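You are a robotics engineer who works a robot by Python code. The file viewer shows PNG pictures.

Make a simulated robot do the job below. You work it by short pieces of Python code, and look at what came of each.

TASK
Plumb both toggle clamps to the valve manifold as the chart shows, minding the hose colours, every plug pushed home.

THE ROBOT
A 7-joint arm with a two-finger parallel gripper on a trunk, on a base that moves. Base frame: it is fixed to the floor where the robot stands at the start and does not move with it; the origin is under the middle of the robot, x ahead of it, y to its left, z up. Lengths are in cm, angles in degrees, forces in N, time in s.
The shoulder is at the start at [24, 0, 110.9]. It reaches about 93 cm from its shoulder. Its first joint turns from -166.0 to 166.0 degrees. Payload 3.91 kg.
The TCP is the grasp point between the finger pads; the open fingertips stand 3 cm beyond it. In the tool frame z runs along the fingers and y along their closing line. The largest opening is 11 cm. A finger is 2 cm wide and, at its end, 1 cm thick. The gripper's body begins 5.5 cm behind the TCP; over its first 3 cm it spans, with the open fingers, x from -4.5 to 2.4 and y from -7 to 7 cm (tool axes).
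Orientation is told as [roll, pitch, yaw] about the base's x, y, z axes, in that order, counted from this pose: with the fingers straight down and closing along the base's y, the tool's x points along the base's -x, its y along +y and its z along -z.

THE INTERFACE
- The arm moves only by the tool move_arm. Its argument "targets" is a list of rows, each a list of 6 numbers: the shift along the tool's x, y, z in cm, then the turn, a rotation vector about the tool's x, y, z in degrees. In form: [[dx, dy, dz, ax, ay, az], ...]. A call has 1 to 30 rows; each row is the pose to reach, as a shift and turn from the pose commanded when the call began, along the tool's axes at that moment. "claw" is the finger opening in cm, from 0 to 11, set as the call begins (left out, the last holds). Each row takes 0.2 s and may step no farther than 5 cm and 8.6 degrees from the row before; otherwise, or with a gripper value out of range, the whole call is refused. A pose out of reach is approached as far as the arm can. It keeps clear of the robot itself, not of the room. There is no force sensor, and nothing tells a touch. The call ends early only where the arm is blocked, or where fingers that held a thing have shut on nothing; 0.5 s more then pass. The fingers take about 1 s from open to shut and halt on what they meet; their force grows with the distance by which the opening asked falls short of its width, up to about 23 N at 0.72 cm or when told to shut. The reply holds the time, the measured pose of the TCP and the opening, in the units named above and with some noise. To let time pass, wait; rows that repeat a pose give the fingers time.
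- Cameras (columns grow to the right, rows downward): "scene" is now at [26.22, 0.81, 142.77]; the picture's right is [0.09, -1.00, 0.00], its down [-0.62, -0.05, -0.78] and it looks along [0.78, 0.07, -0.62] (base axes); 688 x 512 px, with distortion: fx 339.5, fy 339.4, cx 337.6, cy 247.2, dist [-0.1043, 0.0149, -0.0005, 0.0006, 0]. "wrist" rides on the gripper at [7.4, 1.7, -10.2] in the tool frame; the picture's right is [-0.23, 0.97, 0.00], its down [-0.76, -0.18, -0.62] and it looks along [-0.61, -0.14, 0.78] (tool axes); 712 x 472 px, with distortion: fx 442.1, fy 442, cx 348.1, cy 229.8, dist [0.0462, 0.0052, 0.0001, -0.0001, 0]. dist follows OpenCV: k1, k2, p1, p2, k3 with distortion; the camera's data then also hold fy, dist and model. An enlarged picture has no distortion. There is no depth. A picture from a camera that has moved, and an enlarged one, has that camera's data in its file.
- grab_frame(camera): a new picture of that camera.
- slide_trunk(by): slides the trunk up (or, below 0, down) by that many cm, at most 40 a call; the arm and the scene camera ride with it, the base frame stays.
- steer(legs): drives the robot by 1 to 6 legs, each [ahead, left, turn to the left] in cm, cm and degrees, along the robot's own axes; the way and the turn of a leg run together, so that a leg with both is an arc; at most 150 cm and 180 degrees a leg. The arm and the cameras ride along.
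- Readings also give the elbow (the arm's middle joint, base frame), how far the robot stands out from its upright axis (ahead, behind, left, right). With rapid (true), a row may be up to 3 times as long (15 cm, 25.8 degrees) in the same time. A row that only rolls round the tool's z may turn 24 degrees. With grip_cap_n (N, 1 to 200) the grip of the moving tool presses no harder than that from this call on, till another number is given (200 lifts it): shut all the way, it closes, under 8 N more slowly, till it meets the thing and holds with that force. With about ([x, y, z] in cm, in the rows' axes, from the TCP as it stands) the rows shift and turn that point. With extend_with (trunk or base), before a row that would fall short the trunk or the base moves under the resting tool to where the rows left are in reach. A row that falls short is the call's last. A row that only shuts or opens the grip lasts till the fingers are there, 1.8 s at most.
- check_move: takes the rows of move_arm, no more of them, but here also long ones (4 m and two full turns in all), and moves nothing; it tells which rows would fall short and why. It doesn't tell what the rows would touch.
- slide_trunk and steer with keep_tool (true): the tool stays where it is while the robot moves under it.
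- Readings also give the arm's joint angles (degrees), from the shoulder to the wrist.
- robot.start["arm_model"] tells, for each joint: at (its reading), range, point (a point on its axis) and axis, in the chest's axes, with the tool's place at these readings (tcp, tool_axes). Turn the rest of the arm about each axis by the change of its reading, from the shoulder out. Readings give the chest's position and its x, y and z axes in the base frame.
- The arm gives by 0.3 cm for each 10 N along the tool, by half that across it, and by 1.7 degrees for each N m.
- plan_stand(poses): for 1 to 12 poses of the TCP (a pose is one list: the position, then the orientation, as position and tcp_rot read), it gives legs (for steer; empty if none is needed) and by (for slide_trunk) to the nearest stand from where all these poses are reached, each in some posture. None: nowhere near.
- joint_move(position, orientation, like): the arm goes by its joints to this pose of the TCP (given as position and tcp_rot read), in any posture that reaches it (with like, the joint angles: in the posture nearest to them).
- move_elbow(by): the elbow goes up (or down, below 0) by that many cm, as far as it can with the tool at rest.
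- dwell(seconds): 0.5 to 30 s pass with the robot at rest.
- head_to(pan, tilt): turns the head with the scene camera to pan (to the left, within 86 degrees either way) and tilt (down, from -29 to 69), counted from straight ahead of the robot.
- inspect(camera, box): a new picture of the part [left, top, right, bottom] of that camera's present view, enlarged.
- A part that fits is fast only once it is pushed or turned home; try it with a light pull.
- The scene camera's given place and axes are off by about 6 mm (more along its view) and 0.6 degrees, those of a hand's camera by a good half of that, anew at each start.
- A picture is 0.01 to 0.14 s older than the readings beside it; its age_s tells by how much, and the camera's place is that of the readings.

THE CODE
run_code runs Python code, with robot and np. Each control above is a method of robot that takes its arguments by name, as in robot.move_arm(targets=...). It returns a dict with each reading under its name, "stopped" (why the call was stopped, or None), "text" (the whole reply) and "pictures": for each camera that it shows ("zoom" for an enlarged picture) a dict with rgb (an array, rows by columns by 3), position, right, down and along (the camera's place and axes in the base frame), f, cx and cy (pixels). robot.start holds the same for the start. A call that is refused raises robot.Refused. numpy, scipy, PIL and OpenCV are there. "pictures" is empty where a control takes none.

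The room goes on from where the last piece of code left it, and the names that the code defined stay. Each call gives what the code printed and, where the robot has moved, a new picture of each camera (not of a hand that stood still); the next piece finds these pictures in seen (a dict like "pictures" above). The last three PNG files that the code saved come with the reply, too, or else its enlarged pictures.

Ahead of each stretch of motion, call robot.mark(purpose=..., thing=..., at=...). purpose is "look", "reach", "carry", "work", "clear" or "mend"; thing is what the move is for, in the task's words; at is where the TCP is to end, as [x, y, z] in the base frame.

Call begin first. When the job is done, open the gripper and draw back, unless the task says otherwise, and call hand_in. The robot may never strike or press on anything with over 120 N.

Request:
begin()

```text
The code runs in /workdir/runs/start0.
clock: 0.0
position: [36.29, -27.94, 117.47]
tcp_rot: [0.0, -0.1, -0.1]
gripper_width: 11.0
joint angles: [3.2, 102.8, 49.3, 122.5, 54.4, 114.6, 41.5]
elbow: [58.52, -4.4, 121.26]
trunk travel left (down, up): [-62.4, 5.8]
robot x, y, heading: [0.19, -0.11, 0.1]
stands out: [65.6, 34.0, 34.0, 34.9]
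chest position: [14.05, 0.04, 110.85]
chest axes: [[1.0, 0.0, 0.0], [0.0, 1.0, 0.0], [0.0, 0.0, 1.0]]
head pan, tilt: [5.1, 38.3]
at 0 s; pictures: scene, wrist
```

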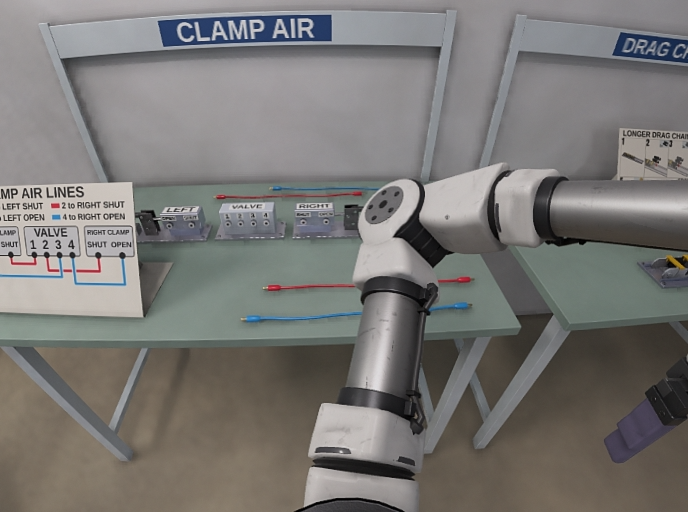

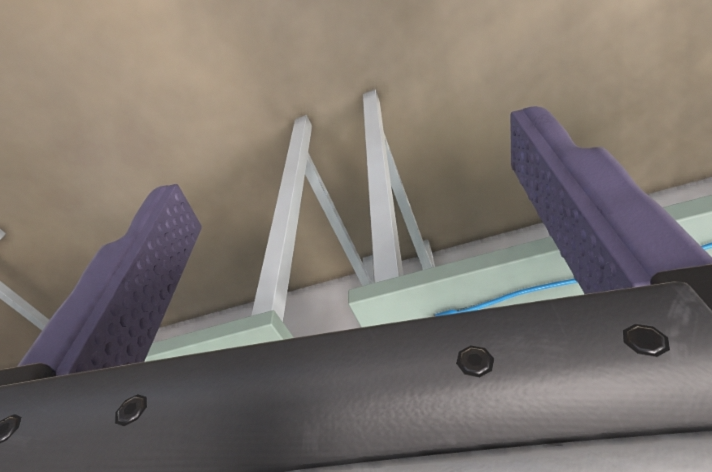

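```python
import numpy as np, cv2
from PIL import Image
print(robot.start.keys())
for k,v in robot.start.items():
    if k not in('pictures',): print(k, v)
for k,p in robot.start['pictures'].items():
    print(k,{a:(b if a!='rgb' else b.shape) for a,b in p.items()})
r1=robot.inspect(camera='scene',box=[0,170,180,330])
r2=robot.inspect(camera='scene',box=[125,160,385,270])
r3=robot.inspect(camera='scene',box=[220,240,500,350])
print(r1['text'])
print({a:(b if a!='rgb' else b.shape) for a,b in r1['pictures']['zoom'].items()})
```

```text
dict_keys(['stopped', 'text', 'clock', 'position', 'tcp_rot', 'gripper_width', 'joint angles', 'elbow', 'trunk travel left (down, up)', 'robot x, y, heading', 'stands out', 'chest position', 'chest axes', 'head pan, tilt', 'pictures', 'arm_model'])
stopped None
text clock: 0.0
position: [36.29, -27.94, 117.47]
tcp_rot: [0.0, -0.1, -0.1]
gripper_width: 11.0
joint angles: [3.2, 102.8, 49.3, 122.5, 54.4, 114.6, 41.5]
elbow: [58.52, -4.4, 121.26]
trunk travel left (down, up): [-62.4, 5.8]
robot x, y, heading: [0.19, -0.11, 0.1]
stands out: [65.6, 34.0, 34.0, 34.9]
chest position: [14.05, 0.04, 110.85]
chest axes: [[1.0, 0.0, 0.0], [0.0, 1.0, 0.0], [0.0, 0.0, 1.0]]
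head pan, tilt: [5.1, 38.3]
clock 0.0
position [36.29, -27.94, 117.47]
tcp_rot [0.0, -0.1, -0.1]
gripper_width 11.0
joint angles [3.2, 102.8, 49.3, 122.5, 54.4, 114.6, 41.5]
elbow [58.52, -4.4, 121.26]
trunk travel left (down, up) [-62.4, 5.8]
robot x, y, heading [0.19, -0.11, 0.1]
stands out [65.6, 34.0, 34.0, 34.9]
chest position [14.05, 0.04, 110.85]
chest axes [[1.0, 0.0, 0.0], [0.0, 1.0, 0.0], [0.0, 0.0, 1.0]]
head pan, tilt [5.1, 38.3]
arm_model {'at': [3.25, 102.84, 49.33, 122.48, 54.45, 114.59, 41.52], 'range': [[-164.0, 164.0], [-66.0, 124.0], [-147.0, 147.0], [2.0, 147.0], [-164.0, 164.0], [-115.0, 115.0], [-172.0, 172.0]], 'point': [[10.0, 0.0, 10.0], [10.0, 0.0, 0.0], [20.51, -0.6, 2.4], [44.38, -4.63, 10.24], [39.08, -13.15, 16.91], [22.41, -27.89, 27.11], [22.41, -27.9, 20.11]], 'axis': [[0.0, 0.0, -1.0], [-0.0566, -0.9984, 0.0], [0.9734, -0.0552, 0.2223], [0.1314, -0.6603, -0.7395], [-0.681, -0.6022, 0.4167], [0.6625, -0.749, 0.0002], [-0.0002, -0.0005, -1.0]], 'slides': [False, False, False, False, False, False, False], 'tcp': [22.4, -27.9, 6.61], 'tool_axes': [[-1.0, 0.0004, 0.0002], [0.0004, 1.0, -0.0005], [-0.0002, -0.0005, -1.0]]}
scene {'position': array([ 26.22,   0.81, 142.77]), 'right': array([ 0.0881, -0.9961,  0.    ]), 'down': array([-0.6177, -0.0547, -0.7845]), 'along': array([ 0.7814,  0.0692, -0.6201]), 'f': 339.5, 'cx': 337.6, 'cy': 247.2, 'fy': 339.4, 'dist': array([-0.1043,  0.0149, -0.0005,  0.0006,  0.    ]), 'model': 'radial', 'age_s': 0.044, 'rgb': (512, 688, 3)}
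wrist {'position': array([ 28.97, -26.08, 127.74]), 'right': array([ 0.2276,  0.9737, -0.0015]), 'down': array([ 0.7616, -0.1771,  0.6234]), 'along': array([ 0.6068, -0.1431, -0.7819]), 'f': 442.1, 'cx': 348.1, 'cy': 229.8, 'fy': 442.0, 'dist': array([ 0.0462,  0.0052,  0.0001, -0.0001,  0.    ]), 'model': 'radial', 'age_s': 0.028, 'rgb': (472, 712, 3)}
2.82 times; it has an f, cx and cy of its own
{'position': array([ 26.22,   0.81, 142.77]), 'right': array([ 0.0881, -0.9961,  0.    ]), 'down': array([-0.6177, -0.0547, -0.7845]), 'along': array([ 0.7814,  0.0692, -0.6201]), 'f': 957.5, 'cx': 1109.8, 'cy': 244.8, 'age_s': 0.044, 'rgb': (510, 688, 3)}
at 0 s; pictures: 002_zoom.png, 003_zoom.png, 004_zoom.png
```

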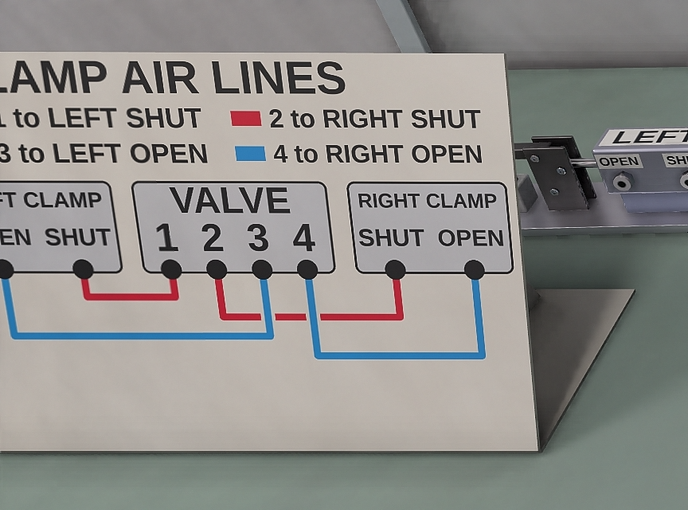

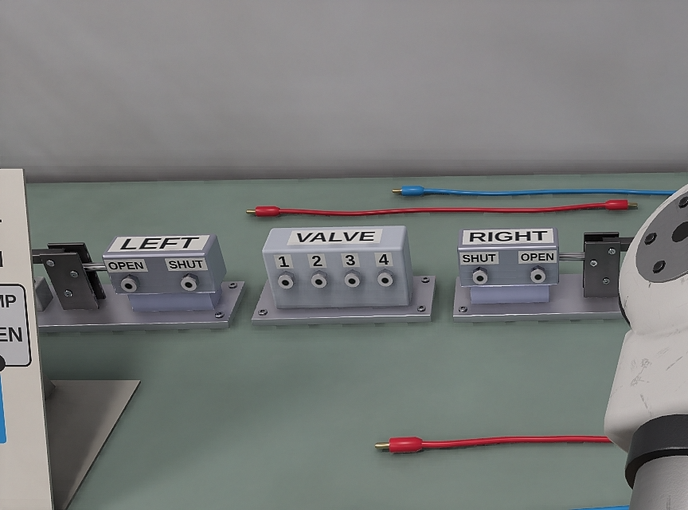

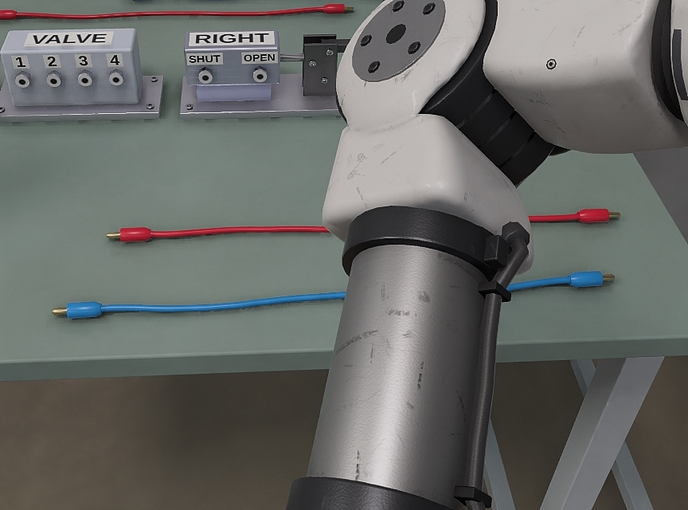

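```python
from scipy.spatial.transform import Rotation as Rot
np.set_printoptions(precision=2,suppress=True)
def ray(p,u,v):
    f=p['f']; fy=p.get('fy',f)
    if 'dist' in p and p['dist'] is not None:
        K=np.array([[f,0,p['cx']],[0,fy,p['cy']],[0,0,1.]])
        xy=cv2.undistortPointsIter(np.array([[[u,v]]],float),K,np.array(p['dist'],float),None,None,(cv2.TERM_CRITERIA_COUNT|cv2.TERM_CRITERIA_EPS,50,1e-9))[0,0]
    else:
        xy=np.array([(u-p['cx'])/f,(v-p['cy'])/fy])
    d=np.array(p['right'])*xy[0]+np.array(p['down'])*xy[1]+np.array(p['along'])
    return np.array(p['position'],float), d/np.linalg.norm(d)
def onz(p,u,v,z):
    o,d=ray(p,u,v); return o+d*(z-o[2])/d[2]
def proj(p,X):
    X=np.atleast_2d(np.array(X,float))-p['position']
    c=np.stack([X@p['right'],X@p['down'],X@p['along']],1)
    f=p['f']; fy=p.get('fy',f)
    K=np.array([[f,0,p['cx']],[0,fy,p['cy']],[0,0,1.]])
    dist=np.array(p['dist'],float) if p.get('dist') is not None else np.zeros(5)
    return cv2.projectPoints(c,np.zeros(3),np.zeros(3),K,dist)[0][:,0].squeeze()
def tri(rays):
    A=np.zeros((3,3));b=np.zeros(3)
    for o,d in rays:
        M=np.eye(3)-np.outer(d,d);A+=M;b+=M@o
    X=np.linalg.solve(A,b)
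    return X,[float(np.linalg.norm(np.cross(X-o,d))) for o,d in rays]
Z={}
def zoom(name,cam,box):
    Z[name]=robot.inspect(camera=cam,box=[float(b) for b in box])['pictures']['zoom']; return Z[name]
S0=robot.start['pictures']['scene']; W0=robot.start['pictures']['wrist']
zoom('v0','scene',[205,190,295,250]);zoom('l0','scene',[130,190,220,250]);zoom('r0','scene',[280,185,370,245])
# table corner in both cams
print(tri([ray(S0,521,328),ray(W0,353,301)]))
print(tri([ray(S0,472,306),ray(W0,434,316)]))
```

```text
(array([ 76.48, -36.42,  82.99]), [0.39720032185694193, 0.3972003218569267])
(array([ 80.18, -25.31,  85.16]), [0.1725752599483493, 0.1725752599483989])
at 0 s; pictures: 005_zoom.png, 006_zoom.png, 007_zoom.png
```

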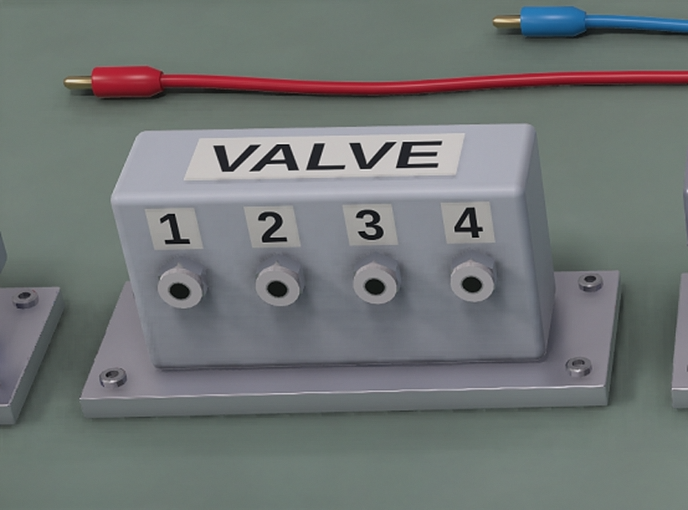

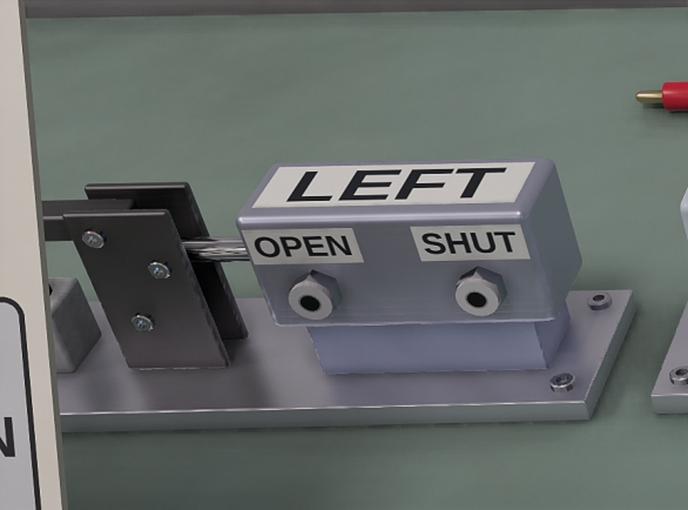

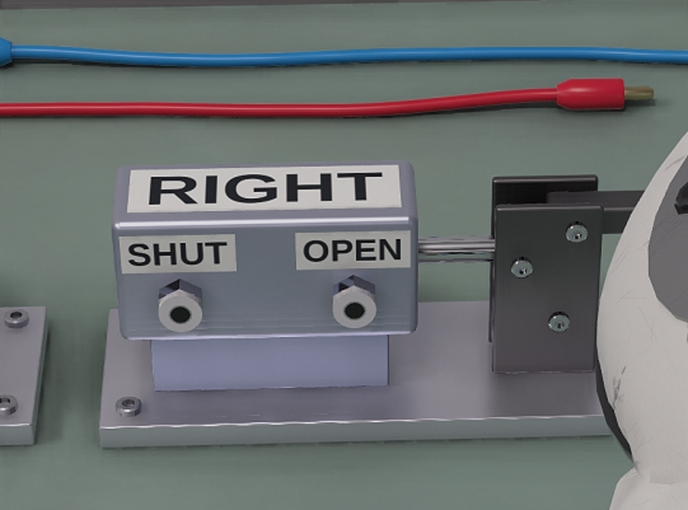

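```python
zt=84.5
for n,(u,v) in dict(tFR=(521,328),tFL=(0,341),tBL=(135,187),tBR=(420,181),chR=(143,318),chB=(173,262),chL=(0,313)).items(): print(n,onz(S0,u,v,zt))
for n,(u,v) in dict(redF_L=(262,289),redF_R=(475,280),bluF_L=(240,320),bluF_R=(473,306),redB_L=(215,197),redB_R=(365,194),bluB_L=(269,189)).items(): print(n,onz(S0,u,v,zt+.8))
for n,(u,v) in dict(a=(83,417),b=(607,405),).items(): print('vbase',n,onz(Z['v0'],u,v,zt))
print('lbase',onz(Z['l0'],62,432,zt),onz(Z['l0'],588,420,zt))
print('rbase',onz(Z['r0'],101,447,zt),onz(Z['r0'],600,436,zt))
for u,v in [(181,291),(277,289),(374,287),(471,285)]: print(onz(Z['v0'],u,v,zt+6))
zoom('a','scene',[215,208,245,232]);zoom('b','scene',[232,275,300,330]);zoom('c','scene',[430,265,500,320])
```

```text
tFR [ 74.75 -35.17  84.5 ]
tFL [59.09 79.8  84.5 ]
tBL [129.35  86.68  84.5 ]
tBR [141.93 -19.73  84.5 ]
chR [70.01 48.9  84.5 ]
chB [89.34 50.84 84.5 ]
chL [66.48 87.18 84.5 ]
redF_L [81.09 23.71 85.3 ]
redF_R [ 88.59 -27.75  85.3 ]
bluF_L [71.37 26.09 85.3 ]
bluF_R [ 79.84 -25.36  85.3 ]
redB_L [122.56  51.53  85.3 ]
redB_R [128.68   0.48  85.3 ]
bluB_L [129.41  34.19  85.3 ]
vbase a [99.23 42.54 84.5 ]
vbase b [101.74  22.82  84.5 ]
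lbase [95.92 65.57 84.5 ] [98.53 44.98 84.5 ]
rbase [101.8   20.25  84.5 ] [104.13   1.7   84.5 ]
[99.39 37.51 90.5 ]
[99.83 34.06 90.5 ]
[100.27  30.57  90.5 ]
[100.71  27.06  90.5 ]
at 0 s; pictures: 008_zoom.png, 009_zoom.png, 010_zoom.png
```

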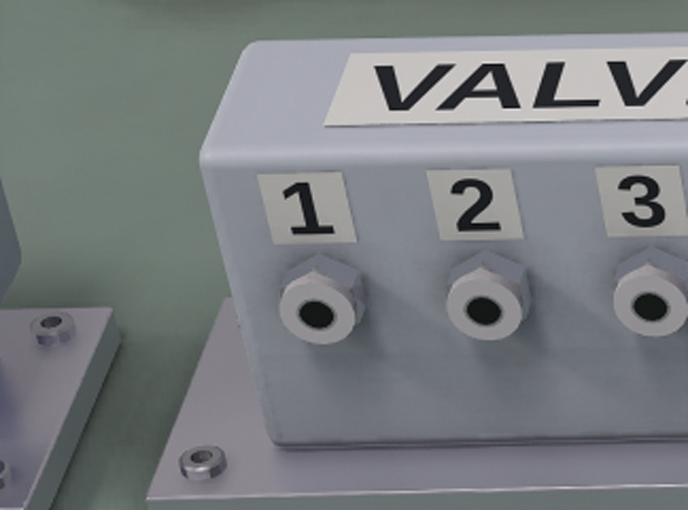

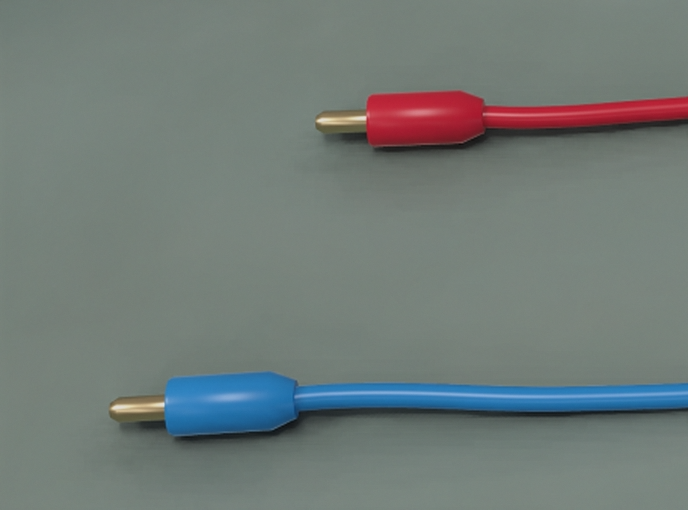

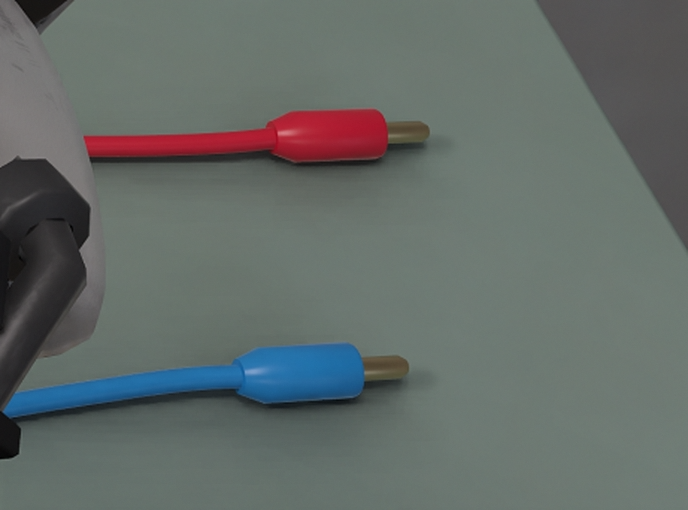

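```python
th=np.radians(7.2); N=np.array([np.cos(th),np.sin(th),0]); T=np.array([-np.sin(th),np.cos(th),0]); UP=np.array([0,0,1.])
def B(n,t,z): return n*N+t*T+z*UP
def toB(X): X=np.array(X); return np.stack([X@N,X@T,X@UP],-1)
def onplane(p,u,v,P0,nrm):
    o,d=ray(p,u,v); return o+d*((P0-o)@nrm)/(d@nrm)
print('chart top',toB(onplane(S0,133,182,B(0,39.6,0),T)))
R0=np.diag([-1.,1,-1])
def Rof(rpy): return Rot.from_euler('xyz',rpy,degrees=True).as_matrix()@R0
def rpyof(R): return Rot.from_matrix(R@R0).as_euler('xyz',degrees=True)
AM=robot.start['arm_model']
def fk(q):
    Rm=np.eye(3);t=np.zeros(3);pts=[]
    for i in range(7):
        p=np.array(AM['point'][i]);a=np.array(AM['axis'][i]);a=a/np.linalg.norm(a)
        pts.append(Rm@p+t)
        Ri=Rot.from_rotvec(a*np.radians(q[i]-AM['at'][i])).as_matrix()
        t=t+Rm@(p-Ri@p);Rm=Rm@Ri
    return Rm@np.array(AM['tcp'])+t, Rm@np.array(AM['tool_axes']).T, np.array(pts)
poses=[list(B(83.4,10.5,87.7))+[0,0,97],list(B(74.1,14,87.7))+[0,0,97],list(B(101,40.5,93))+[0,0,7],list(B(101,18,93))+[0,0,7],list(B(86,-5,87.7))+[0,0,-90]]
print(robot.plan_stand(poses=[[float(x) for x in p] for p in poses])['text'])
poses+= [list(B(128,33,87.7))+[0,0,97],list(B(132.7,14.7,87.7))+[0,0,97]]
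print(robot.plan_stand(poses=[[float(x) for x in p] for p in poses])['text'])
print(robot.check_move(targets=[[-20,20,5,0,0,-90]]))
for i in range(4):
    g=robot.grab_frame(camera='wrist'); p=g['pictures']['wrist']; print(p['position'],list(p['along']),[k for k in g if k!='pictures'])
zoom('ch0','scene',[60,170,175,256]);zoom('bk0','scene',[205,160,320,246]);zoom('sign0','scene',[150,0,340,140])
```

```text
chart top [ 91.92  39.6  110.09]
legs: [[22.5, 37.5, 0.0]]
by: 0.0
legs: [[45.0, 52.5, 0.0]]
by: -10.0
{'stopped': None, 'text': 'every row is in reach', 'every row is in reach': '', 'pictures': {}}
[ 28.97 -26.08 127.74] [np.float64(0.6068), np.float64(-0.1431), np.float64(-0.7819)] ['stopped', 'text', 'taken']
[ 28.97 -26.08 127.74] [np.float64(0.6068), np.float64(-0.1431), np.float64(-0.7819)] ['stopped', 'text', 'taken']
[ 28.97 -26.08 127.74] [np.float64(0.6068), np.float64(-0.1431), np.float64(-0.7819)] ['stopped', 'text', 'taken']
[ 28.97 -26.08 127.74] [np.float64(0.6068), np.float64(-0.1431), np.float64(-0.7819)] ['stopped', 'text', 'taken']
at 0 s; pictures: scene, wrist, 018_zoom.png, 019_zoom.png, 020_zoom.png
```

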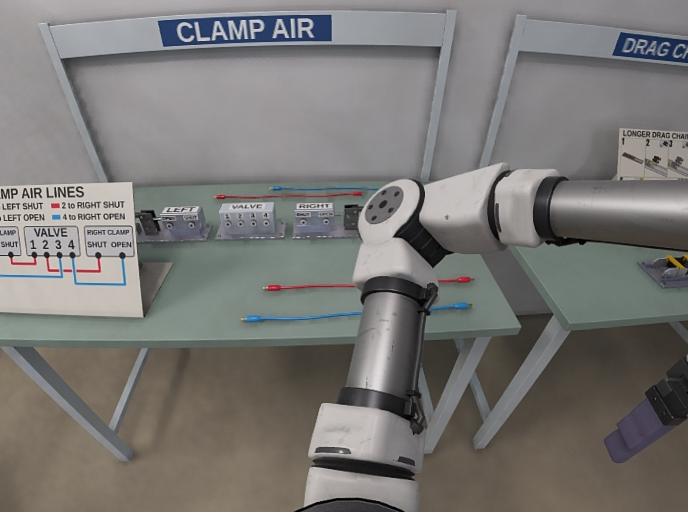

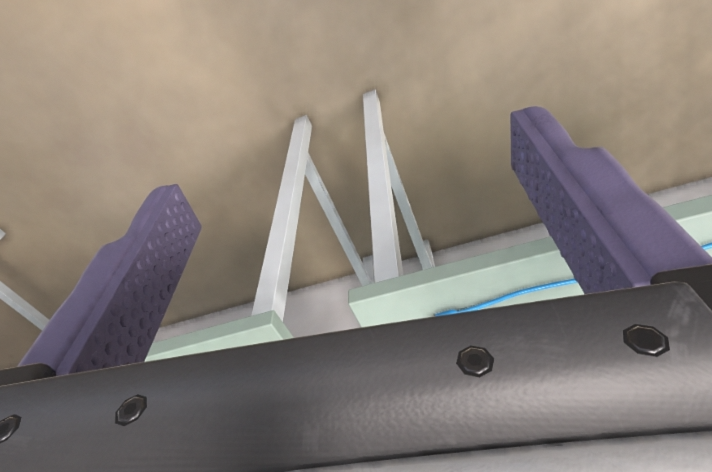

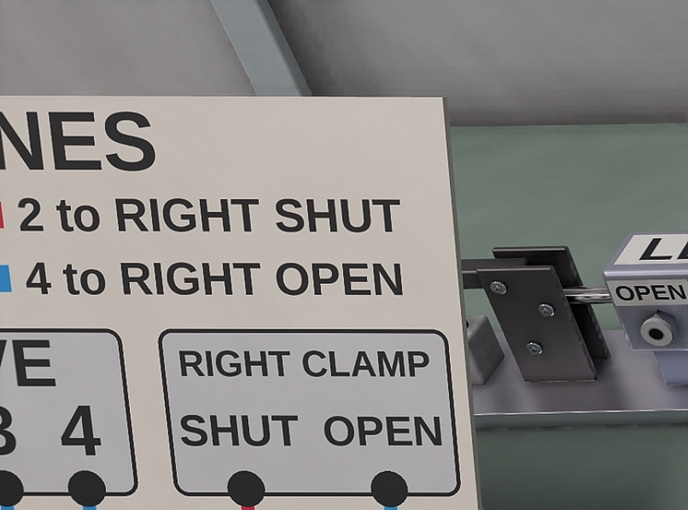

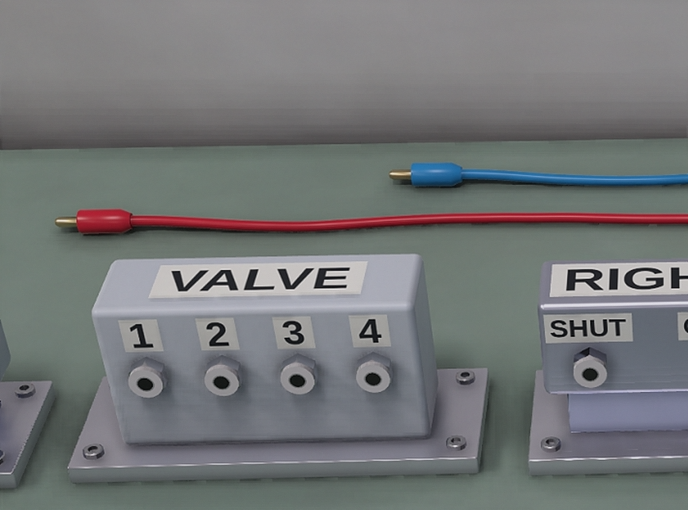

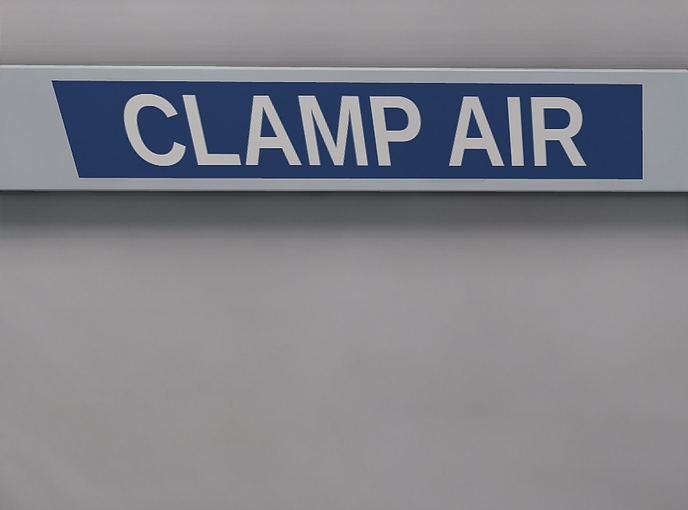

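```python
LOG=[]
def show(r):
    global last
    last=r; LOG.append({k:v for k,v in r.items() if k!='pictures'})
    print('stop',r['stopped'],'t',r.get('clock'),'tcpB',toB(r['position']),'rot',r['tcp_rot'],'w',r['gripper_width'],'\n  q',r['joint angles'],'elbowB',toB(r['elbow']),'base',r['robot x, y, heading'],'chest',r['chest position'])
robot.mark(purpose='reach',thing='front red hose',at=[float(x) for x in B(83.4,10.5,87.7)])
show(robot.steer(legs=[[24.4,5.0,7.1]]))
show(robot.head_to(pan=14,tilt=50))
```

```text
stop None t 2.1 tcpB [ 61.27 -24.78 117.42] rot [0.0, 0.1, 6.8] w 11.0 
  q [3.2, 102.8, 49.3, 122.5, 54.5, 114.6, 41.5] elbowB [ 83.24  -1.79 121.11] base [24.36, 6.66, 6.9] chest [38.44, 8.03, 110.91]
stop None t 3.3 tcpB [ 61.28 -24.78 117.44] rot [0.0, 0.1, 6.8] w 11.0 
  q [3.2, 102.8, 49.3, 122.5, 54.4, 114.6, 41.5] elbowB [ 83.78  -1.79 121.22] base [24.41, 6.68, 6.9] chest [38.45, 8.03, 110.92]
at 3 s; pictures: scene, wrist
```

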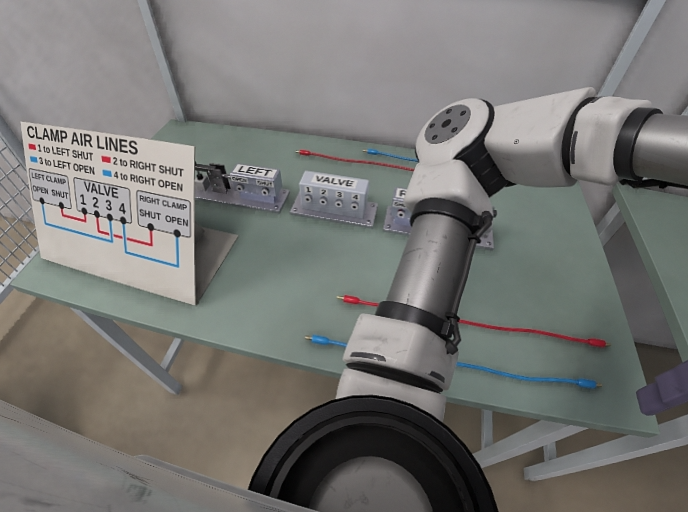

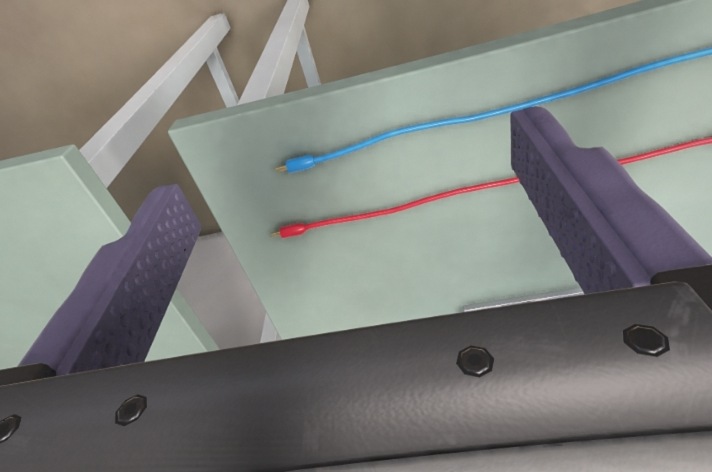

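```python
S1=seen['scene'];W1=seen['wrist']
print(S1['position'],W1['position'])
zoom('v1','scene',[285,160,385,235]);zoom('l1','scene',[195,145,295,220]);zoom('p1','scene',[290,280,390,355])
for n,a,b in [('chtop',(133,182),(195,145)),('chR',(143,318),(195,305)),('chB',(173,262),(238,234)),('tFR',(521,328),(659,432))]:
    X,e=tri([ray(S0,*a),ray(S1,*b)]);print(n,toB(X),e)
```

```text
[ 49.08  11.42 140.98] [ 56.36 -16.17 127.7 ]
chtop [ 90.    38.36 111.04] [0.005975396000430486, 0.005975396000436005]
chR [75.43 39.64 84.69] [0.02343620650915363, 0.023436206509164746]
chB [94.2  38.78 85.19] [0.028653815162696314, 0.028653815162709123]
tFR [ 70.82 -45.25  82.99] [0.08364182448956134, 0.08364182448955748]
at 3 s; pictures: 025_zoom.png, 026_zoom.png, 027_zoom.png
```

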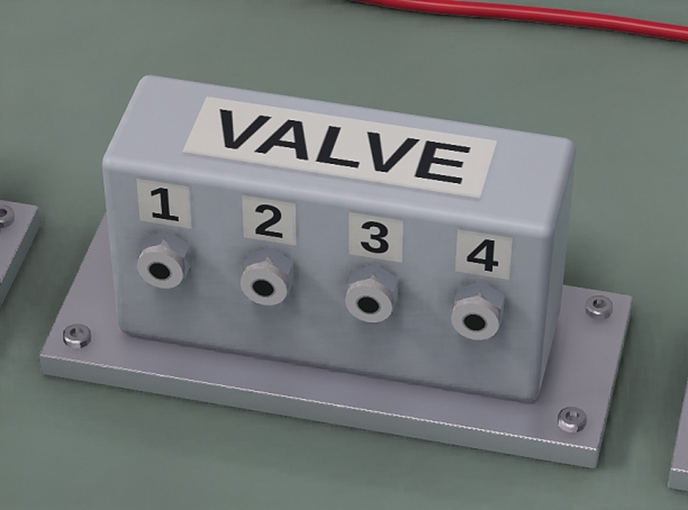

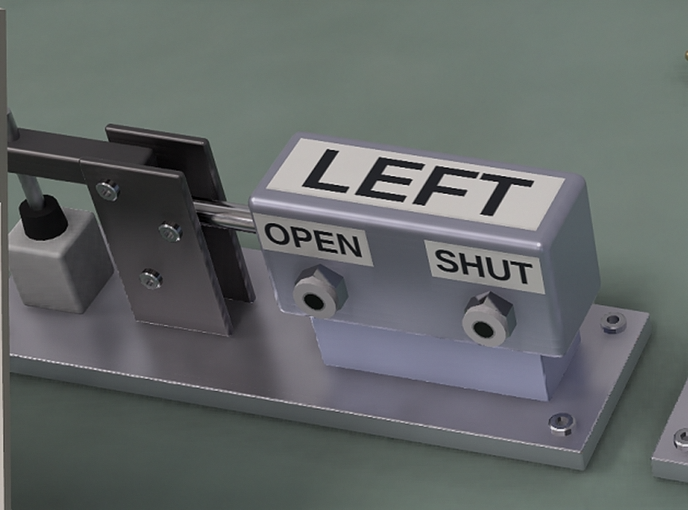

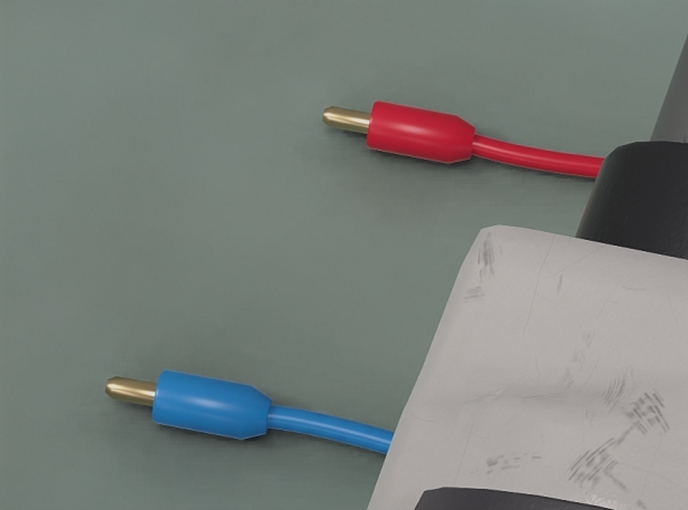

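```python
zoom('c1','scene',[545,325,645,400]);zoom('cw1','wrist',[230,140,380,250]);zoom('ch1','scene',[15,115,245,310])
```

```text
at 3 s; pictures: 028_zoom.png, 029_zoom.png, 030_zoom.png
```

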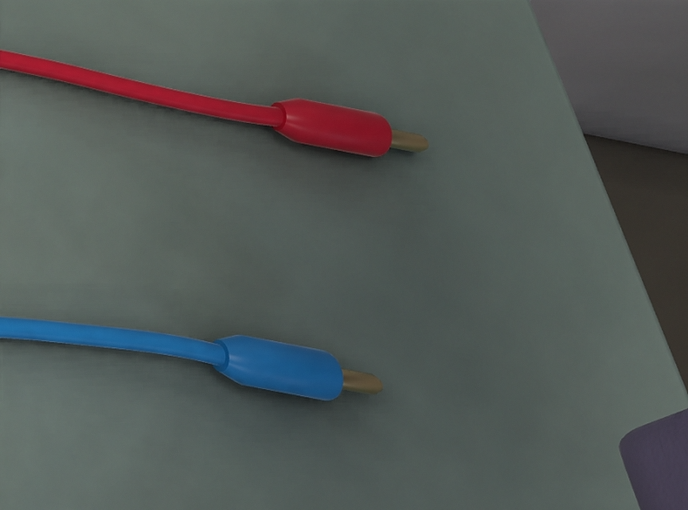

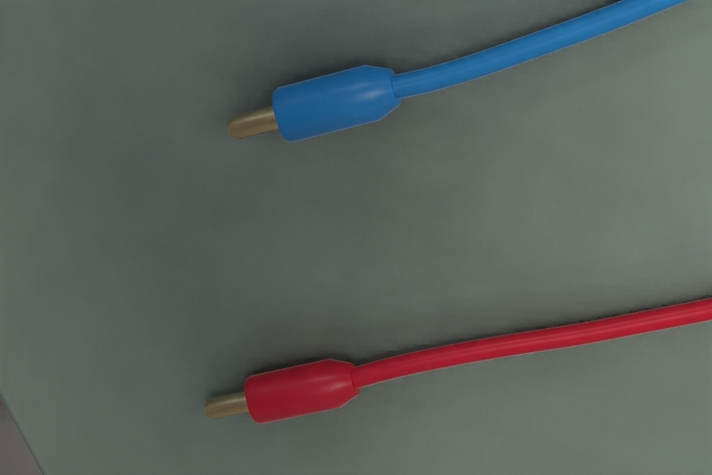

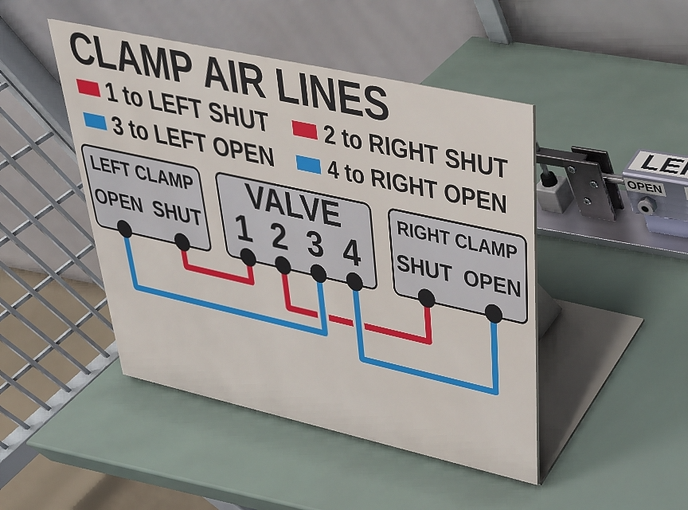

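```python
from scipy.optimize import least_squares
from scipy import ndimage as ndi
def hole(p,u,v,rad=16):
    g=p['rgb'].astype(float).mean(2); u0,v0=int(round(u)),int(round(v))
    y0=max(v0-rad,0);x0=max(u0-rad,0)
    sub=g[y0:v0+rad+1,x0:u0+rad+1]
    c=g[v0-1:v0+2,u0-1:u0+2].mean(); thr=c+0.35*(np.percentile(sub,90)-c)
    lab,_=ndi.label(sub<thr); m=lab==lab[v0-y0,u0-x0]
    yy,xx=np.nonzero(m); return xx.mean()+x0,yy.mean()+y0
OBS=[]  # name, pic, cam, u, v, sigma(px)
def camof(p): return 'scene' if p['position'][2]>131 and abs(p['right'][2])<0.01 and p.get('_cam')!='wrist' else 'wrist'
def ob(name,p,u,v,s=1.5,h=0,cam=None):
    if isinstance(p,str): p=Z[p]
    if h: u,v=hole(p,u,v,h); s=0.5
    OBS.append((name,p,cam or camof(p),u,v,s))
def corr(p,m):
    A=np.stack([p['right'],p['down'],p['along']],1); U,_,Vt=np.linalg.svd(A);A=U@Vt
    q=dict(p); A2=A@Rot.from_rotvec(np.radians(m[3:6])).as_matrix()
    q['position']=np.array(p['position'])+A@m[:3]; q['right'],q['down'],q['along']=A2.T
    return q
MNT={'scene':np.zeros(6),'wrist':np.zeros(6)};PT={};STOP={}
def skey(p): return tuple(np.round(p['position'],2))+tuple(np.round(p['along'],4))
def C(p,cam=None):
    if isinstance(p,str): p=Z[p]
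    return corr(p,MNT[cam or camof(p)]+STOP.get(skey(p),0))
def normxy(p,u,v):
    o,d=ray(p,u,v);A=np.stack([p['right'],p['down'],p['along']],1);c=np.linalg.solve(A,d);return c[:2]/c[2]
EXTRA=[]
def ba(verbose=True):
    cnt={}
    for o in OBS: cnt.setdefault(o[0],set()).add(skey(o[1]))
    names=[n for n in cnt if len(cnt[n])>1]; obs=[o for o in OBS if o[0] in names]
    keys=sorted({skey(o[1]) for o in obs})
    X0=np.array([tri([ray(o[1],o[3],o[4]) for o in obs if o[0]==n])[0] for n in names])
    ni=np.array([names.index(o[0]) for o in obs]);ki=np.array([keys.index(skey(o[1])) for o in obs]);ci=np.array([o[2]=='wrist' for o in obs]).astype(int)
    xy=np.array([normxy(o[1],o[3],o[4]) for o in obs]);sg=np.array([np.hypot(o[5]/o[1]['f'],2e-4) for o in obs])
    A=np.array([np.stack([o[1]['right'],o[1]['down'],o[1]['along']],1) for o in obs]);P=np.array([o[1]['position'] for o in obs])
    sm=np.array([[.4,.4,.7,.4,.4,.4],[.25,.25,.4,.25,.25,.25]]);ss=np.array([.03,.03,.03,.06,.06,.06])
    def un(x): return x[:12].reshape(2,6),x[12:12+6*len(keys)].reshape(-1,6),x[12+6*len(keys):].reshape(-1,3)
    def f(x):
        m,s,X=un(x);mm=m[ci]+s[ki]
        c=np.einsum('nij,ni->nj',A,X[ni]-P)-mm[:,:3]
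        c=Rot.from_rotvec(np.radians(mm[:,3:])).inv().apply(c)
        r=(c[:,:2]/c[:,2:]-xy)/sg[:,None]
        d=dict(zip(names,X));ex=[np.atleast_1d(e(d,m)) for e in EXTRA]
        return np.concatenate([r.ravel(),(m/sm).ravel(),(s/ss).ravel()]+ex)
    res=least_squares(f,np.concatenate([np.zeros(12+6*len(keys)),X0.ravel()]))
    m,s,X=un(res.x);sd=np.sqrt(np.diag(np.linalg.inv(res.jac.T@res.jac)));ms,_,Xs=un(sd)
    MNT['scene'],MNT['wrist']=m;PT.update(dict(zip(names,X)));STOP.clear();STOP.update(dict(zip(keys,s)))
    r=res.fun[:2*len(obs)].reshape(-1,2)
    print('chi2',round(2*res.cost,1),'dof',len(res.fun)-len(res.x),'\nmount',m,'\nsd',ms,'\nstop rms',np.sqrt((s**2).mean(0)))
    for o,e in zip(obs,r):
        if np.abs(e).max()>3: print('outlier',o[0],o[2],o[3],o[4],e)
    if verbose:
        for n,x,e in zip(names,X,Xs):
            if verbose is True or n in verbose: print(n,toB(x),e)
for i,(a,b) in enumerate(zip([(181,291),(277,289),(374,287),(471,285)],[(159,271),(263,288),(368,305),(474,322)])):
    ob(f'V{i+1}','v0',*a,h=18);ob(f'V{i+1}','v1',*b,h=18)
ob('LO','l0',309,303,h=18);ob('LS','l0',476,299,h=18);ob('LO','l1',313,302,h=18);ob('LS','l1',484,330,h=18)
ob('RS','r0',180,314,h=18);ob('RO','r0',354,311,h=18)
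ob('rL_tip','b',315,122);ob('rL_rear','b',485,118);ob('bL_tip','b',109,410);ob('bL_rear','b',297,399)
ob('rL_tip','p1',322,115);ob('rL_rear','p1',473,145);ob('bL_tip','p1',105,387);ob('bL_rear','p1',269,416)
ob('rR_tip','c',430,131);ob('rR_rear','c',271,139);ob('bR_tip','c',409,367);ob('bR_rear','c',238,377)
ob('rR_tip','c1',428,144);ob('rR_rear','c1',278,117);ob('bR_tip','c1',383,385);ob('bR_rear','c1',221,356)
ob('rR_tip','cw1',204,409);ob('rR_rear','cw1',356,377);ob('bR_tip','cw1',228,130);ob('bR_rear','cw1',397,86)
ob('vbL','v0',83,417);ob('vbR','v0',607,405);ob('vbL','v1',44,374);ob('vbR','v1',596,467);ob('lbR','l0',588,420);ob('lbR','l1',583,470)
ob('chtop','ch0',443,97);ob('chtop','ch1',533,104)
ba()
```

```text
chi2 10.0 dof 26 
mount [[ 0.19 -0.12 -1.13  0.09  0.43 -0.27]
 [ 0.06 -0.1   0.21  0.11  0.09 -0.05]] 
sd [[0.25 0.31 0.37 0.2  0.18 0.22]
 [0.23 0.23 0.34 0.23 0.23 0.22]] 
stop rms [0.   0.   0.   0.   0.01 0.02]
V1 [104.24  24.54  90.1 ] [0.47 0.34 0.47]
V2 [104.27  20.94  90.1 ] [0.47 0.32 0.47]
V3 [104.33  17.34  90.1 ] [0.47 0.31 0.46]
V4 [104.36  13.74  90.11] [0.46 0.31 0.45]
LO [103.98  41.29  90.16] [0.48 0.42 0.51]
LS [104.04  34.9   90.16] [0.48 0.38 0.5 ]
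rL_tip [83.63 12.68 85.37] [0.35 0.27 0.43]
rL_rear [83.8   8.23 85.2 ] [0.35 0.27 0.42]
bL_tip [74.05 16.3  85.4 ] [0.3  0.26 0.4 ]
bL_rear [74.36 11.88 85.24] [0.31 0.26 0.39]
rR_tip [ 85.2  -40.39  85.12] [0.42 0.34 0.4 ]
rR_rear [ 85.   -35.82  85.19] [0.4  0.32 0.38]
bR_tip [ 76.63 -36.68  85.13] [0.35 0.32 0.36]
bR_rear [ 76.33 -32.11  85.25] [0.34 0.3  0.34]
vbL [103.63  29.02  84.77] [0.56 0.4  0.57]
vbR [104.2    9.16  84.47] [0.55 0.31 0.53]
lbR [103.52  31.73  84.53] [0.57 0.42 0.59]
chtop [ 90.38  38.59 111.03] [0.59 0.55 0.52]
at 3 s; pictures: none, as the robot has not moved
```

```python
RNG=np.array(AM['range'])
def chest(r=None):
    r=r or last; h=np.radians(r['robot x, y, heading'][2])
    return np.array(r['chest position']),Rot.from_rotvec([0,0,h]).as_matrix()
def ik(X,R,q3,ch=None,q0=None):
    c,Rc=ch or chest(); Xc=Rc.T@(X-c);Rt=Rc.T@R;best=None
    az=-np.degrees(np.arctan2(Xc[1],Xc[0]-10));s=np.sign(q3)
    for q7 in (-100,0,100):
        x0=np.array([az-s*40,100,80,s*90,85,q7]);idx=[0,1,3,4,5,6]
        x0=np.clip(x0,RNG[idx,0]+1,RNG[idx,1]-1)
        def f(x):
            q=np.insert(x,2,q3);p,Rr,_=fk(q)
            return np.r_[p-Xc,20*Rot.from_matrix(Rr@Rt.T).as_rotvec()]
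        res=least_squares(f,x0,bounds=(RNG[idx,0],RNG[idx,1]))
        if best is None or res.cost<best.cost-1e-6:best=res
        if best.cost<1e-4:break
    q=np.insert(best.x,2,q3);return q,best.cost,toB(fk(q)[2]@Rc.T+c)
def segd(P,a,b):
    s=np.clip((P-a)@(b-a)/((b-a)@(b-a)),0,1);return np.linalg.norm(a+s*(b-a)-P)
for nm,X,yaw in [('pickR',B(83.7,9.7,94),99),('pickB',B(74.2,13.4,87.7),101),('LS',B(99.8,34.9,92.6),7.7),('LO',B(99.8,41.3,92.6),7.7),('2nd',B(86,-5,87.7),-90)]:
    for q3 in (140,110,80,-80,-110,-140):
        q,c,pts=ik(X,Rof([0,0,yaw]),q3)
        print(nm,q.round(),round(c,2),'elbow',pts[3].round(),'chart',round(min(segd(np.array([90.4,t,111]),pts[3],pts[5]) for t in np.arange(38.6,70)),1))
qg=ik(B(83.7,9.7,94),Rof([0,0,99]),-90)[0];q0=np.array(last['joint angles']);c,Rc=chest()
for s in np.linspace(0,1,9):
    p,Rr,pts=fk(q0+s*(qg-q0));print(toB(Rc@p+c),toB(Rc@pts[3]+c),toB(Rc@pts[5]+c))
```

```text
pickR [-42. 124. 140. 104.  35.  63.  71.] 97.34 elbow [ 74.  22. 129.] chart 22.3
pickR [-68. 124. 110. 127.  65.  59.  44.] 9.3 elbow [ 64.  30. 130.] chart 25.2
pickR [-76.  82.  80. 133.  89. 103.  32.] 0.0 elbow [ 61.  37. 106.] chart 23.6
pickR [ 54.  82. -80. 133. -89. 103. 166.] 0.0 elbow [ 73. -24. 106.] chart 29.9
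pickR [  46.  124. -110.  127.  -65.   59.  154.] 9.31 elbow [ 73. -17. 130.] chart 28.5
pickR [  20.  124. -140.  104.  -35.   63.  127.] 97.32 elbow [ 79.  -5. 129.] chart 28.3
pickB [-66. 124. 140. 147. 122.  37.   2.] 46.62 elbow [ 64.  31. 129.] chart 28.4
pickB [-88. 124. 110. 147.  85.  51.  35.] 0.06 elbow [ 54.  33. 130.] chart 29.3
pickB [-96.  62.  80. 146.  97. 115.  40.] 5.57 elbow [50. 35. 94.] chart 28.3
pickB [ 53.  60. -80. 145. -99. 115. 172.] 6.18 elbow [ 71. -20.  93.] chart 30.7
pickB [  40.  123. -110.  147.  -87.   53. -172.] 0.68 elbow [ 75. -14. 130.] chart 29.6
pickB [  21.  124. -140.  147. -122.   37. -145.] 46.69 elbow [ 79.  -6. 129.] chart 34.5
LS [ -56.  124.  140.   78.   38.   60. -171.] 0.07 elbow [ 69.  28. 129.] chart 7.9
LS [-70. 109. 110.  81.  69.  74. 172.] 0.35 elbow [ 64.  34. 121.] chart 6.1
LS [-72.  84.  80.  80.  97.  99. 172.] 0.0 elbow [ 64.  36. 108.] chart 3.5
LS [   7.   84.  -80.   80.  -97.   99. -109.] 0.0 elbow [ 85.   2. 108.] chart 10.3
LS [   5.  108. -110.   80.  -67.   75. -112.] 0.0 elbow [ 84.   3. 121.] chart 10.3
LS [  -8.  124. -140.   78.  -38.   60. -126.] 0.07 elbow [ 80.  10. 129.] chart 10.3
LO [ -59.  120.  140.   69.   38.   64. -164.] 0.0 elbow [ 68.  30. 126.] chart 5.6
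LO [ -69.  105.  110.   67.   67.   79. -172.] 0.26 elbow [ 65.  35. 119.] chart 3.7
LO [ -69.   86.   80.   64.   97.   98. -172.] 1.0 elbow [ 65.  35. 109.] chart 0.9
LO [  -4.   86.  -80.   68.  -98.   98. -110.] 0.0 elbow [ 85.   9. 109.] chart 7.5
LO [  -5.  105. -110.   68.  -68.   78. -112.] 0.0 elbow [ 84.   9. 119.] chart 7.9
LO [ -16.  120. -140.   69.  -38.   64. -123.] 0.0 elbow [ 80.  14. 126.] chart 7.7
2nd [ -21.  124.  140.  113.   50.   45. -135.] 35.76 elbow [ 79.  12. 129.] chart 33.5
2nd [ -46.  117.  110.  128.   78.   58. -157.] 0.0 elbow [ 74.  24. 126.] chart 26.6
2nd [ -51.   61.   80.  128.  108.  115. -154.] 0.0 elbow [72. 25. 94.] chart 27.9
2nd [  75.   61.  -80.  128. -108.  115.  -36.] 0.0 elbow [ 61. -27.  94.] chart 43.9
2nd [  70.  117. -110.  128.  -78.   58.  -33.] 0.0 elbow [ 63. -26. 126.] chart 43.9
2nd [  45.  124. -140.  113.  -50.   45.  -56.] 35.76 elbow [ 73. -18. 129.] chart 46.3
[ 61.42 -24.84 117.53] [ 83.52  -1.68 121.14] [ 61.45 -24.83 138.03]
[ 52.68 -18.96 124.59] [ 82.69  -4.76 121.95] [ 57.36 -17.36 144.48]
[ 47.91  -8.85 129.37] [ 81.72  -7.58 122.5 ] [ 56.18  -8.15 148.11]
[ 48.23   2.94 130.76] [ 80.63 -10.24 122.74] [ 58.11   1.18 148.63]
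[ 53.39  13.39 128.31] [ 79.42 -12.86 122.66] [ 62.67   9.06 146.07]
[ 61.85  20.   122.35] [ 78.   -15.52 122.29] [ 68.89  14.24 140.73]
[ 71.26  21.38 113.82] [ 76.29 -18.26 121.68] [ 75.4   16.02 133.16]
[ 79.17  17.54 103.95] [ 74.14 -21.08 120.89] [ 80.77  14.33 124.13]
[83.7  9.7 94. ] [ 71.47 -23.88 120.01] [ 83.71   9.7  114.5 ]
at 3 s; pictures: none, as the robot has not moved
```

```python
for q4 in (2,10,20,30,40,140,147):
    pts=fk([0,90,0,q4,0,0,0])[2];print(q4,np.linalg.norm(pts[5]-pts[1]).round(1))
print('legs',toB(onz(S0,428,454,0)),toB(onz(S0,480,448,0)),toB(onz(S0,125,460,0)))
def chat(n,t,h=7.2,z=110.9):
    Rc=Rot.from_rotvec([0,0,np.radians(h)]).as_matrix();return B(n,t,z)-Rc@[10,0,0],Rc
for sh in [(56,-11),(56,-14),(58,-13),(60,-14)]:
    print(sh)
    for nm,X,yaw in [('pickR',B(83.7,9.7,87.7),98),('pickB',B(74.2,13.4,87.7),101),('LS',B(102.5,34.9,92.6),7.7),('LO',B(102.5,41.3,92.6),7.7),('2nd',B(86,-5,87.7),-90)]:
        for q3 in (-90,-105):
            q,c,pts=ik(X,Rof([0,0,yaw]),q3,chat(*sh))
            print('  ',nm,q.round(),round(c,2),'elbow',pts[3].round(),'chart',round(min(segd(np.array([90.4,t,111]),pts[3],pts[5]) for t in np.arange(38.6,70)),1))
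```

```text
2 72.1
10 72.3
20 72.1
30 71.4
40 70.1
140 31.3
147 27.2
legs [ 74.06 -39.83   0.  ] [ 74.7  -61.35   0.  ] [73.41 80.34  0.  ]
(56, -11)
   pickR [  31.   79.  -90.  134.  -98.   98. -168.] 0.0 elbow [ 88. -26. 104.] chart 29.8
   pickR [  26.  112. -105.  134.  -84.   65. -167.] 0.0 elbow [ 88. -23. 123.] chart 29.8
   pickB [  18.   75.  -90.  141. -100.  102. -152.] 0.0 elbow [ 90. -18. 101.] chart 30.1
   pickB [  13.  114. -105.  141.  -85.   62. -150.] 0.0 elbow [ 89. -15. 125.] chart 30.1
   LS [ -14.   92.  -90.   62.  -88.   91. -105.] 0.0 elbow [ 90.   1. 112.] chart 12.8
   LS [ -15.  101. -105.   62.  -73.   82. -106.] 0.0 elbow [ 89.   1. 117.] chart 12.8
   LO [ -28.   92.  -90.   40.  -89.   91. -112.] 0.0 elbow [ 86.   9. 112.] chart 9.7
   LO [ -29.   97. -105.   40.  -74.   86. -113.] 0.0 elbow [ 86.   9. 115.] chart 9.8
   2nd [  60.   75.  -90.  141. -100.  102.   -3.] 0.0 elbow [ 77. -39. 101.] chart 43.9
   2nd [  55.  114. -105.  141.  -85.   62.   -1.] 0.0 elbow [ 78. -36. 125.] chart 43.9
(56, -14)
   pickR [  25.   80.  -90.  130.  -98.   97. -166.] 0.0 elbow [ 90. -26. 105.] chart 29.8
   pickR [  21.  110. -105.  130.  -83.   66. -166.] 0.0 elbow [ 89. -23. 123.] chart 29.8
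   pickB [  13.   77.  -90.  137.  -99.   99. -150.] 0.0 elbow [ 91. -18. 103.] chart 30.1
   pickB [   8.  113. -105.  137.  -84.   64. -149.] 0.0 elbow [ 90. -15. 124.] chart 30.1
   LS [ -20.   92.  -90.   53.  -88.   91. -107.] 0.0 elbow [ 89.   1. 112.] chart 12.8
   LS [ -21.   99. -105.   53.  -73.   84. -109.] 0.0 elbow [ 88.   2. 116.] chart 12.8
   LO [ -42.   92.  -90.   16.  -90.   92. -123.] 0.0 elbow [ 80.  13. 112.] chart 8.1
   LO [ -42.   94. -105.   16.  -75.   90. -123.] 0.0 elbow [ 80.  13. 112.] chart 8.1
   2nd [ 54.  76. -90. 140. -99. 101.   2.] 0.0 elbow [ 79. -40. 102.] chart 43.9
   2nd [  49.  113. -105.  140.  -85.   63.    4.] 0.0 elbow [ 81. -37. 124.] chart 43.9
(58, -13)
   pickR [  26.   78.  -90.  134.  -98.   98. -163.] 0.0 elbow [ 91. -25. 104.] chart 29.8
   pickR [  22.  112. -105.  134.  -84.   64. -162.] 0.0 elbow [ 91. -22. 123.] chart 29.8
   pickB [  12.   75.  -90.  140. -100.  101. -147.] 0.0 elbow [ 93. -17. 102.] chart 30.1
   pickB [   7.  114. -105.  140.  -85.   63. -145.] 0.0 elbow [ 92. -14. 124.] chart 30.1
   LS [ -16.   92.  -90.   62.  -88.   91. -103.] 0.0 elbow [ 92.   0. 112.] chart 12.8
   LS [ -17.  101. -105.   62.  -73.   82. -104.] 0.0 elbow [ 91.   1. 117.] chart 12.8
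   LO [ -31.   92.  -90.   39.  -89.   91. -110.] 0.0 elbow [ 87.   9. 112.] chart 10.0
   LO [ -32.   97. -105.   39.  -74.   86. -111.] 0.0 elbow [ 87.   9. 114.] chart 10.0
   2nd [  57.   73.  -90.  144. -100.  104.    3.] 0.0 elbow [ 80. -40. 100.] chart 43.9
   2nd [  51.  115. -105.  144.  -86.   62.    5.] 0.0 elbow [ 81. -37. 125.] chart 43.9
(60, -14)
   pickR [  23.   78.  -90.  136.  -99.   99. -159.] 0.0 elbow [ 94. -25. 103.] chart 29.8
   pickR [  19.  112. -105.  136.  -84.   64. -158.] 0.0 elbow [ 93. -22. 124.] chart 29.8
   pickB [   8.   75.  -90.  140. -100.  101. -143.] 0.0 elbow [ 95. -16. 102.] chart 30.1
   pickB [   3.  114. -105.  140.  -85.   63. -141.] 0.0 elbow [ 93. -12. 125.] chart 30.1
   LS [ -17.   92.  -90.   64.  -88.   91. -100.] 0.0 elbow [ 93.  -0. 112.] chart 12.8
   LS [ -18.  101. -105.   64.  -73.   82. -101.] 0.0 elbow [ 93.   0. 117.] chart 12.8
   LO [ -32.   92.  -90.   42.  -89.   91. -107.] 0.0 elbow [ 89.   8. 112.] chart 10.4
   LO [ -32.   98. -105.   42.  -74.   86. -108.] 0.0 elbow [ 88.   8. 115.] chart 10.4
   2nd [  55.   70.  -90.  146. -101.  106.    7.] 0.0 elbow [ 82. -40.  99.] chart 43.9
   2nd [  49.  116. -105.  146.  -87.   61.   10.] 0.0 elbow [ 84. -37. 126.] chart 43.9
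at 3 s; pictures: none, as the robot has not moved
```

```python
q0=np.array(last['joint angles'])
def pathinfo(qa,qb,n=15):
    F=[fk(qa+s*(qb-qa)) for s in np.linspace(0,1,n)]
    P=np.array([f[0] for f in F]);H=np.array([7,0,33.])
    dev=max(segd(p,P[0],P[-1]) for p in P)
    head=min(min(segd(H,f[2][3],f[2][5]),segd(H,f[2][5],f[0])) for f in F)
    return dict(dev=dev,sink=min(P[0,2],P[-1,2])-P[:,2].min(),head=head,elb=min(f[2][3][2] for f in F)+110.9,L=np.linalg.norm(np.diff(P,axis=0),axis=1).sum())
ch=chat(56,-12)
for n_,t_ in [(83.7,9.7),(90,10),(95,12),(100,0),(105,5)]:
  for z in (100,112,120):
    for q3 in (-55,-75,-95):
        q,c,pts=ik(B(n_,t_,z),Rof([0,0,50]),q3,ch)
        if c<0.01: print(n_,t_,z,q.round(),{k:round(float(v)) for k,v in pathinfo(q0,q).items()})
```

```text
83.7 9.7 100 [  27.   94.  -75.  131.  -77.   99. -118.] {'dev': 27, 'sink': 0, 'head': 12, 'elb': 114, 'L': 84}
83.7 9.7 120 [  25.  111.  -55.  112.  -55.  111. -122.] {'dev': 23, 'sink': 0, 'head': 9, 'elb': 121, 'L': 76}
90 10 100 [  27.   91.  -75.  121.  -82.  102. -128.] {'dev': 29, 'sink': 0, 'head': 13, 'elb': 112, 'L': 90}
90 10 112 [  33.  121.  -75.  112.  -56.   91. -139.] {'dev': 32, 'sink': 0, 'head': 5, 'elb': 121, 'L': 95}
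95 12 100 [  23.   89.  -75.  111.  -85.  104. -134.] {'dev': 30, 'sink': 0, 'head': 13, 'elb': 111, 'L': 96}
95 12 100 [  25.  118.  -95.  111.  -65.   76. -142.] {'dev': 39, 'sink': 0, 'head': 6, 'elb': 121, 'L': 113}
95 12 112 [  25.  113.  -75.  102.  -64.   99. -140.] {'dev': 32, 'sink': 0, 'head': 8, 'elb': 121, 'L': 97}
95 12 120 [  25.  124.  -75.   93.  -54.  101. -147.] {'dev': 33, 'sink': 0, 'head': 6, 'elb': 121, 'L': 99}
100 0 100 [  39.   89.  -75.  111.  -85.  104. -151.] {'dev': 33, 'sink': 0, 'head': 13, 'elb': 111, 'L': 97}
100 0 100 [  42.  118.  -95.  111.  -65.   76. -158.] {'dev': 42, 'sink': 0, 'head': 6, 'elb': 121, 'L': 117}
100 0 112 [  41.  113.  -75.  103.  -64.   98. -156.] {'dev': 35, 'sink': 0, 'head': 8, 'elb': 121, 'L': 100}
105 5 100 [  28.   89.  -75.   98.  -89.  105. -154.] {'dev': 34, 'sink': 0, 'head': 13, 'elb': 111, 'L': 104}
105 5 100 [  31.  112.  -95.   98.  -69.   83. -158.] {'dev': 42, 'sink': 0, 'head': 7, 'elb': 121, 'L': 120}
105 5 112 [  28.  107.  -75.   89.  -72.  105. -157.] {'dev': 35, 'sink': 0, 'head': 10, 'elb': 121, 'L': 104}
105 5 120 [  26.  117.  -75.   80.  -65.  108. -162.] {'dev': 35, 'sink': 0, 'head': 8, 'elb': 121, 'L': 104}
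at 3 s; pictures: none, as the robot has not moved
```

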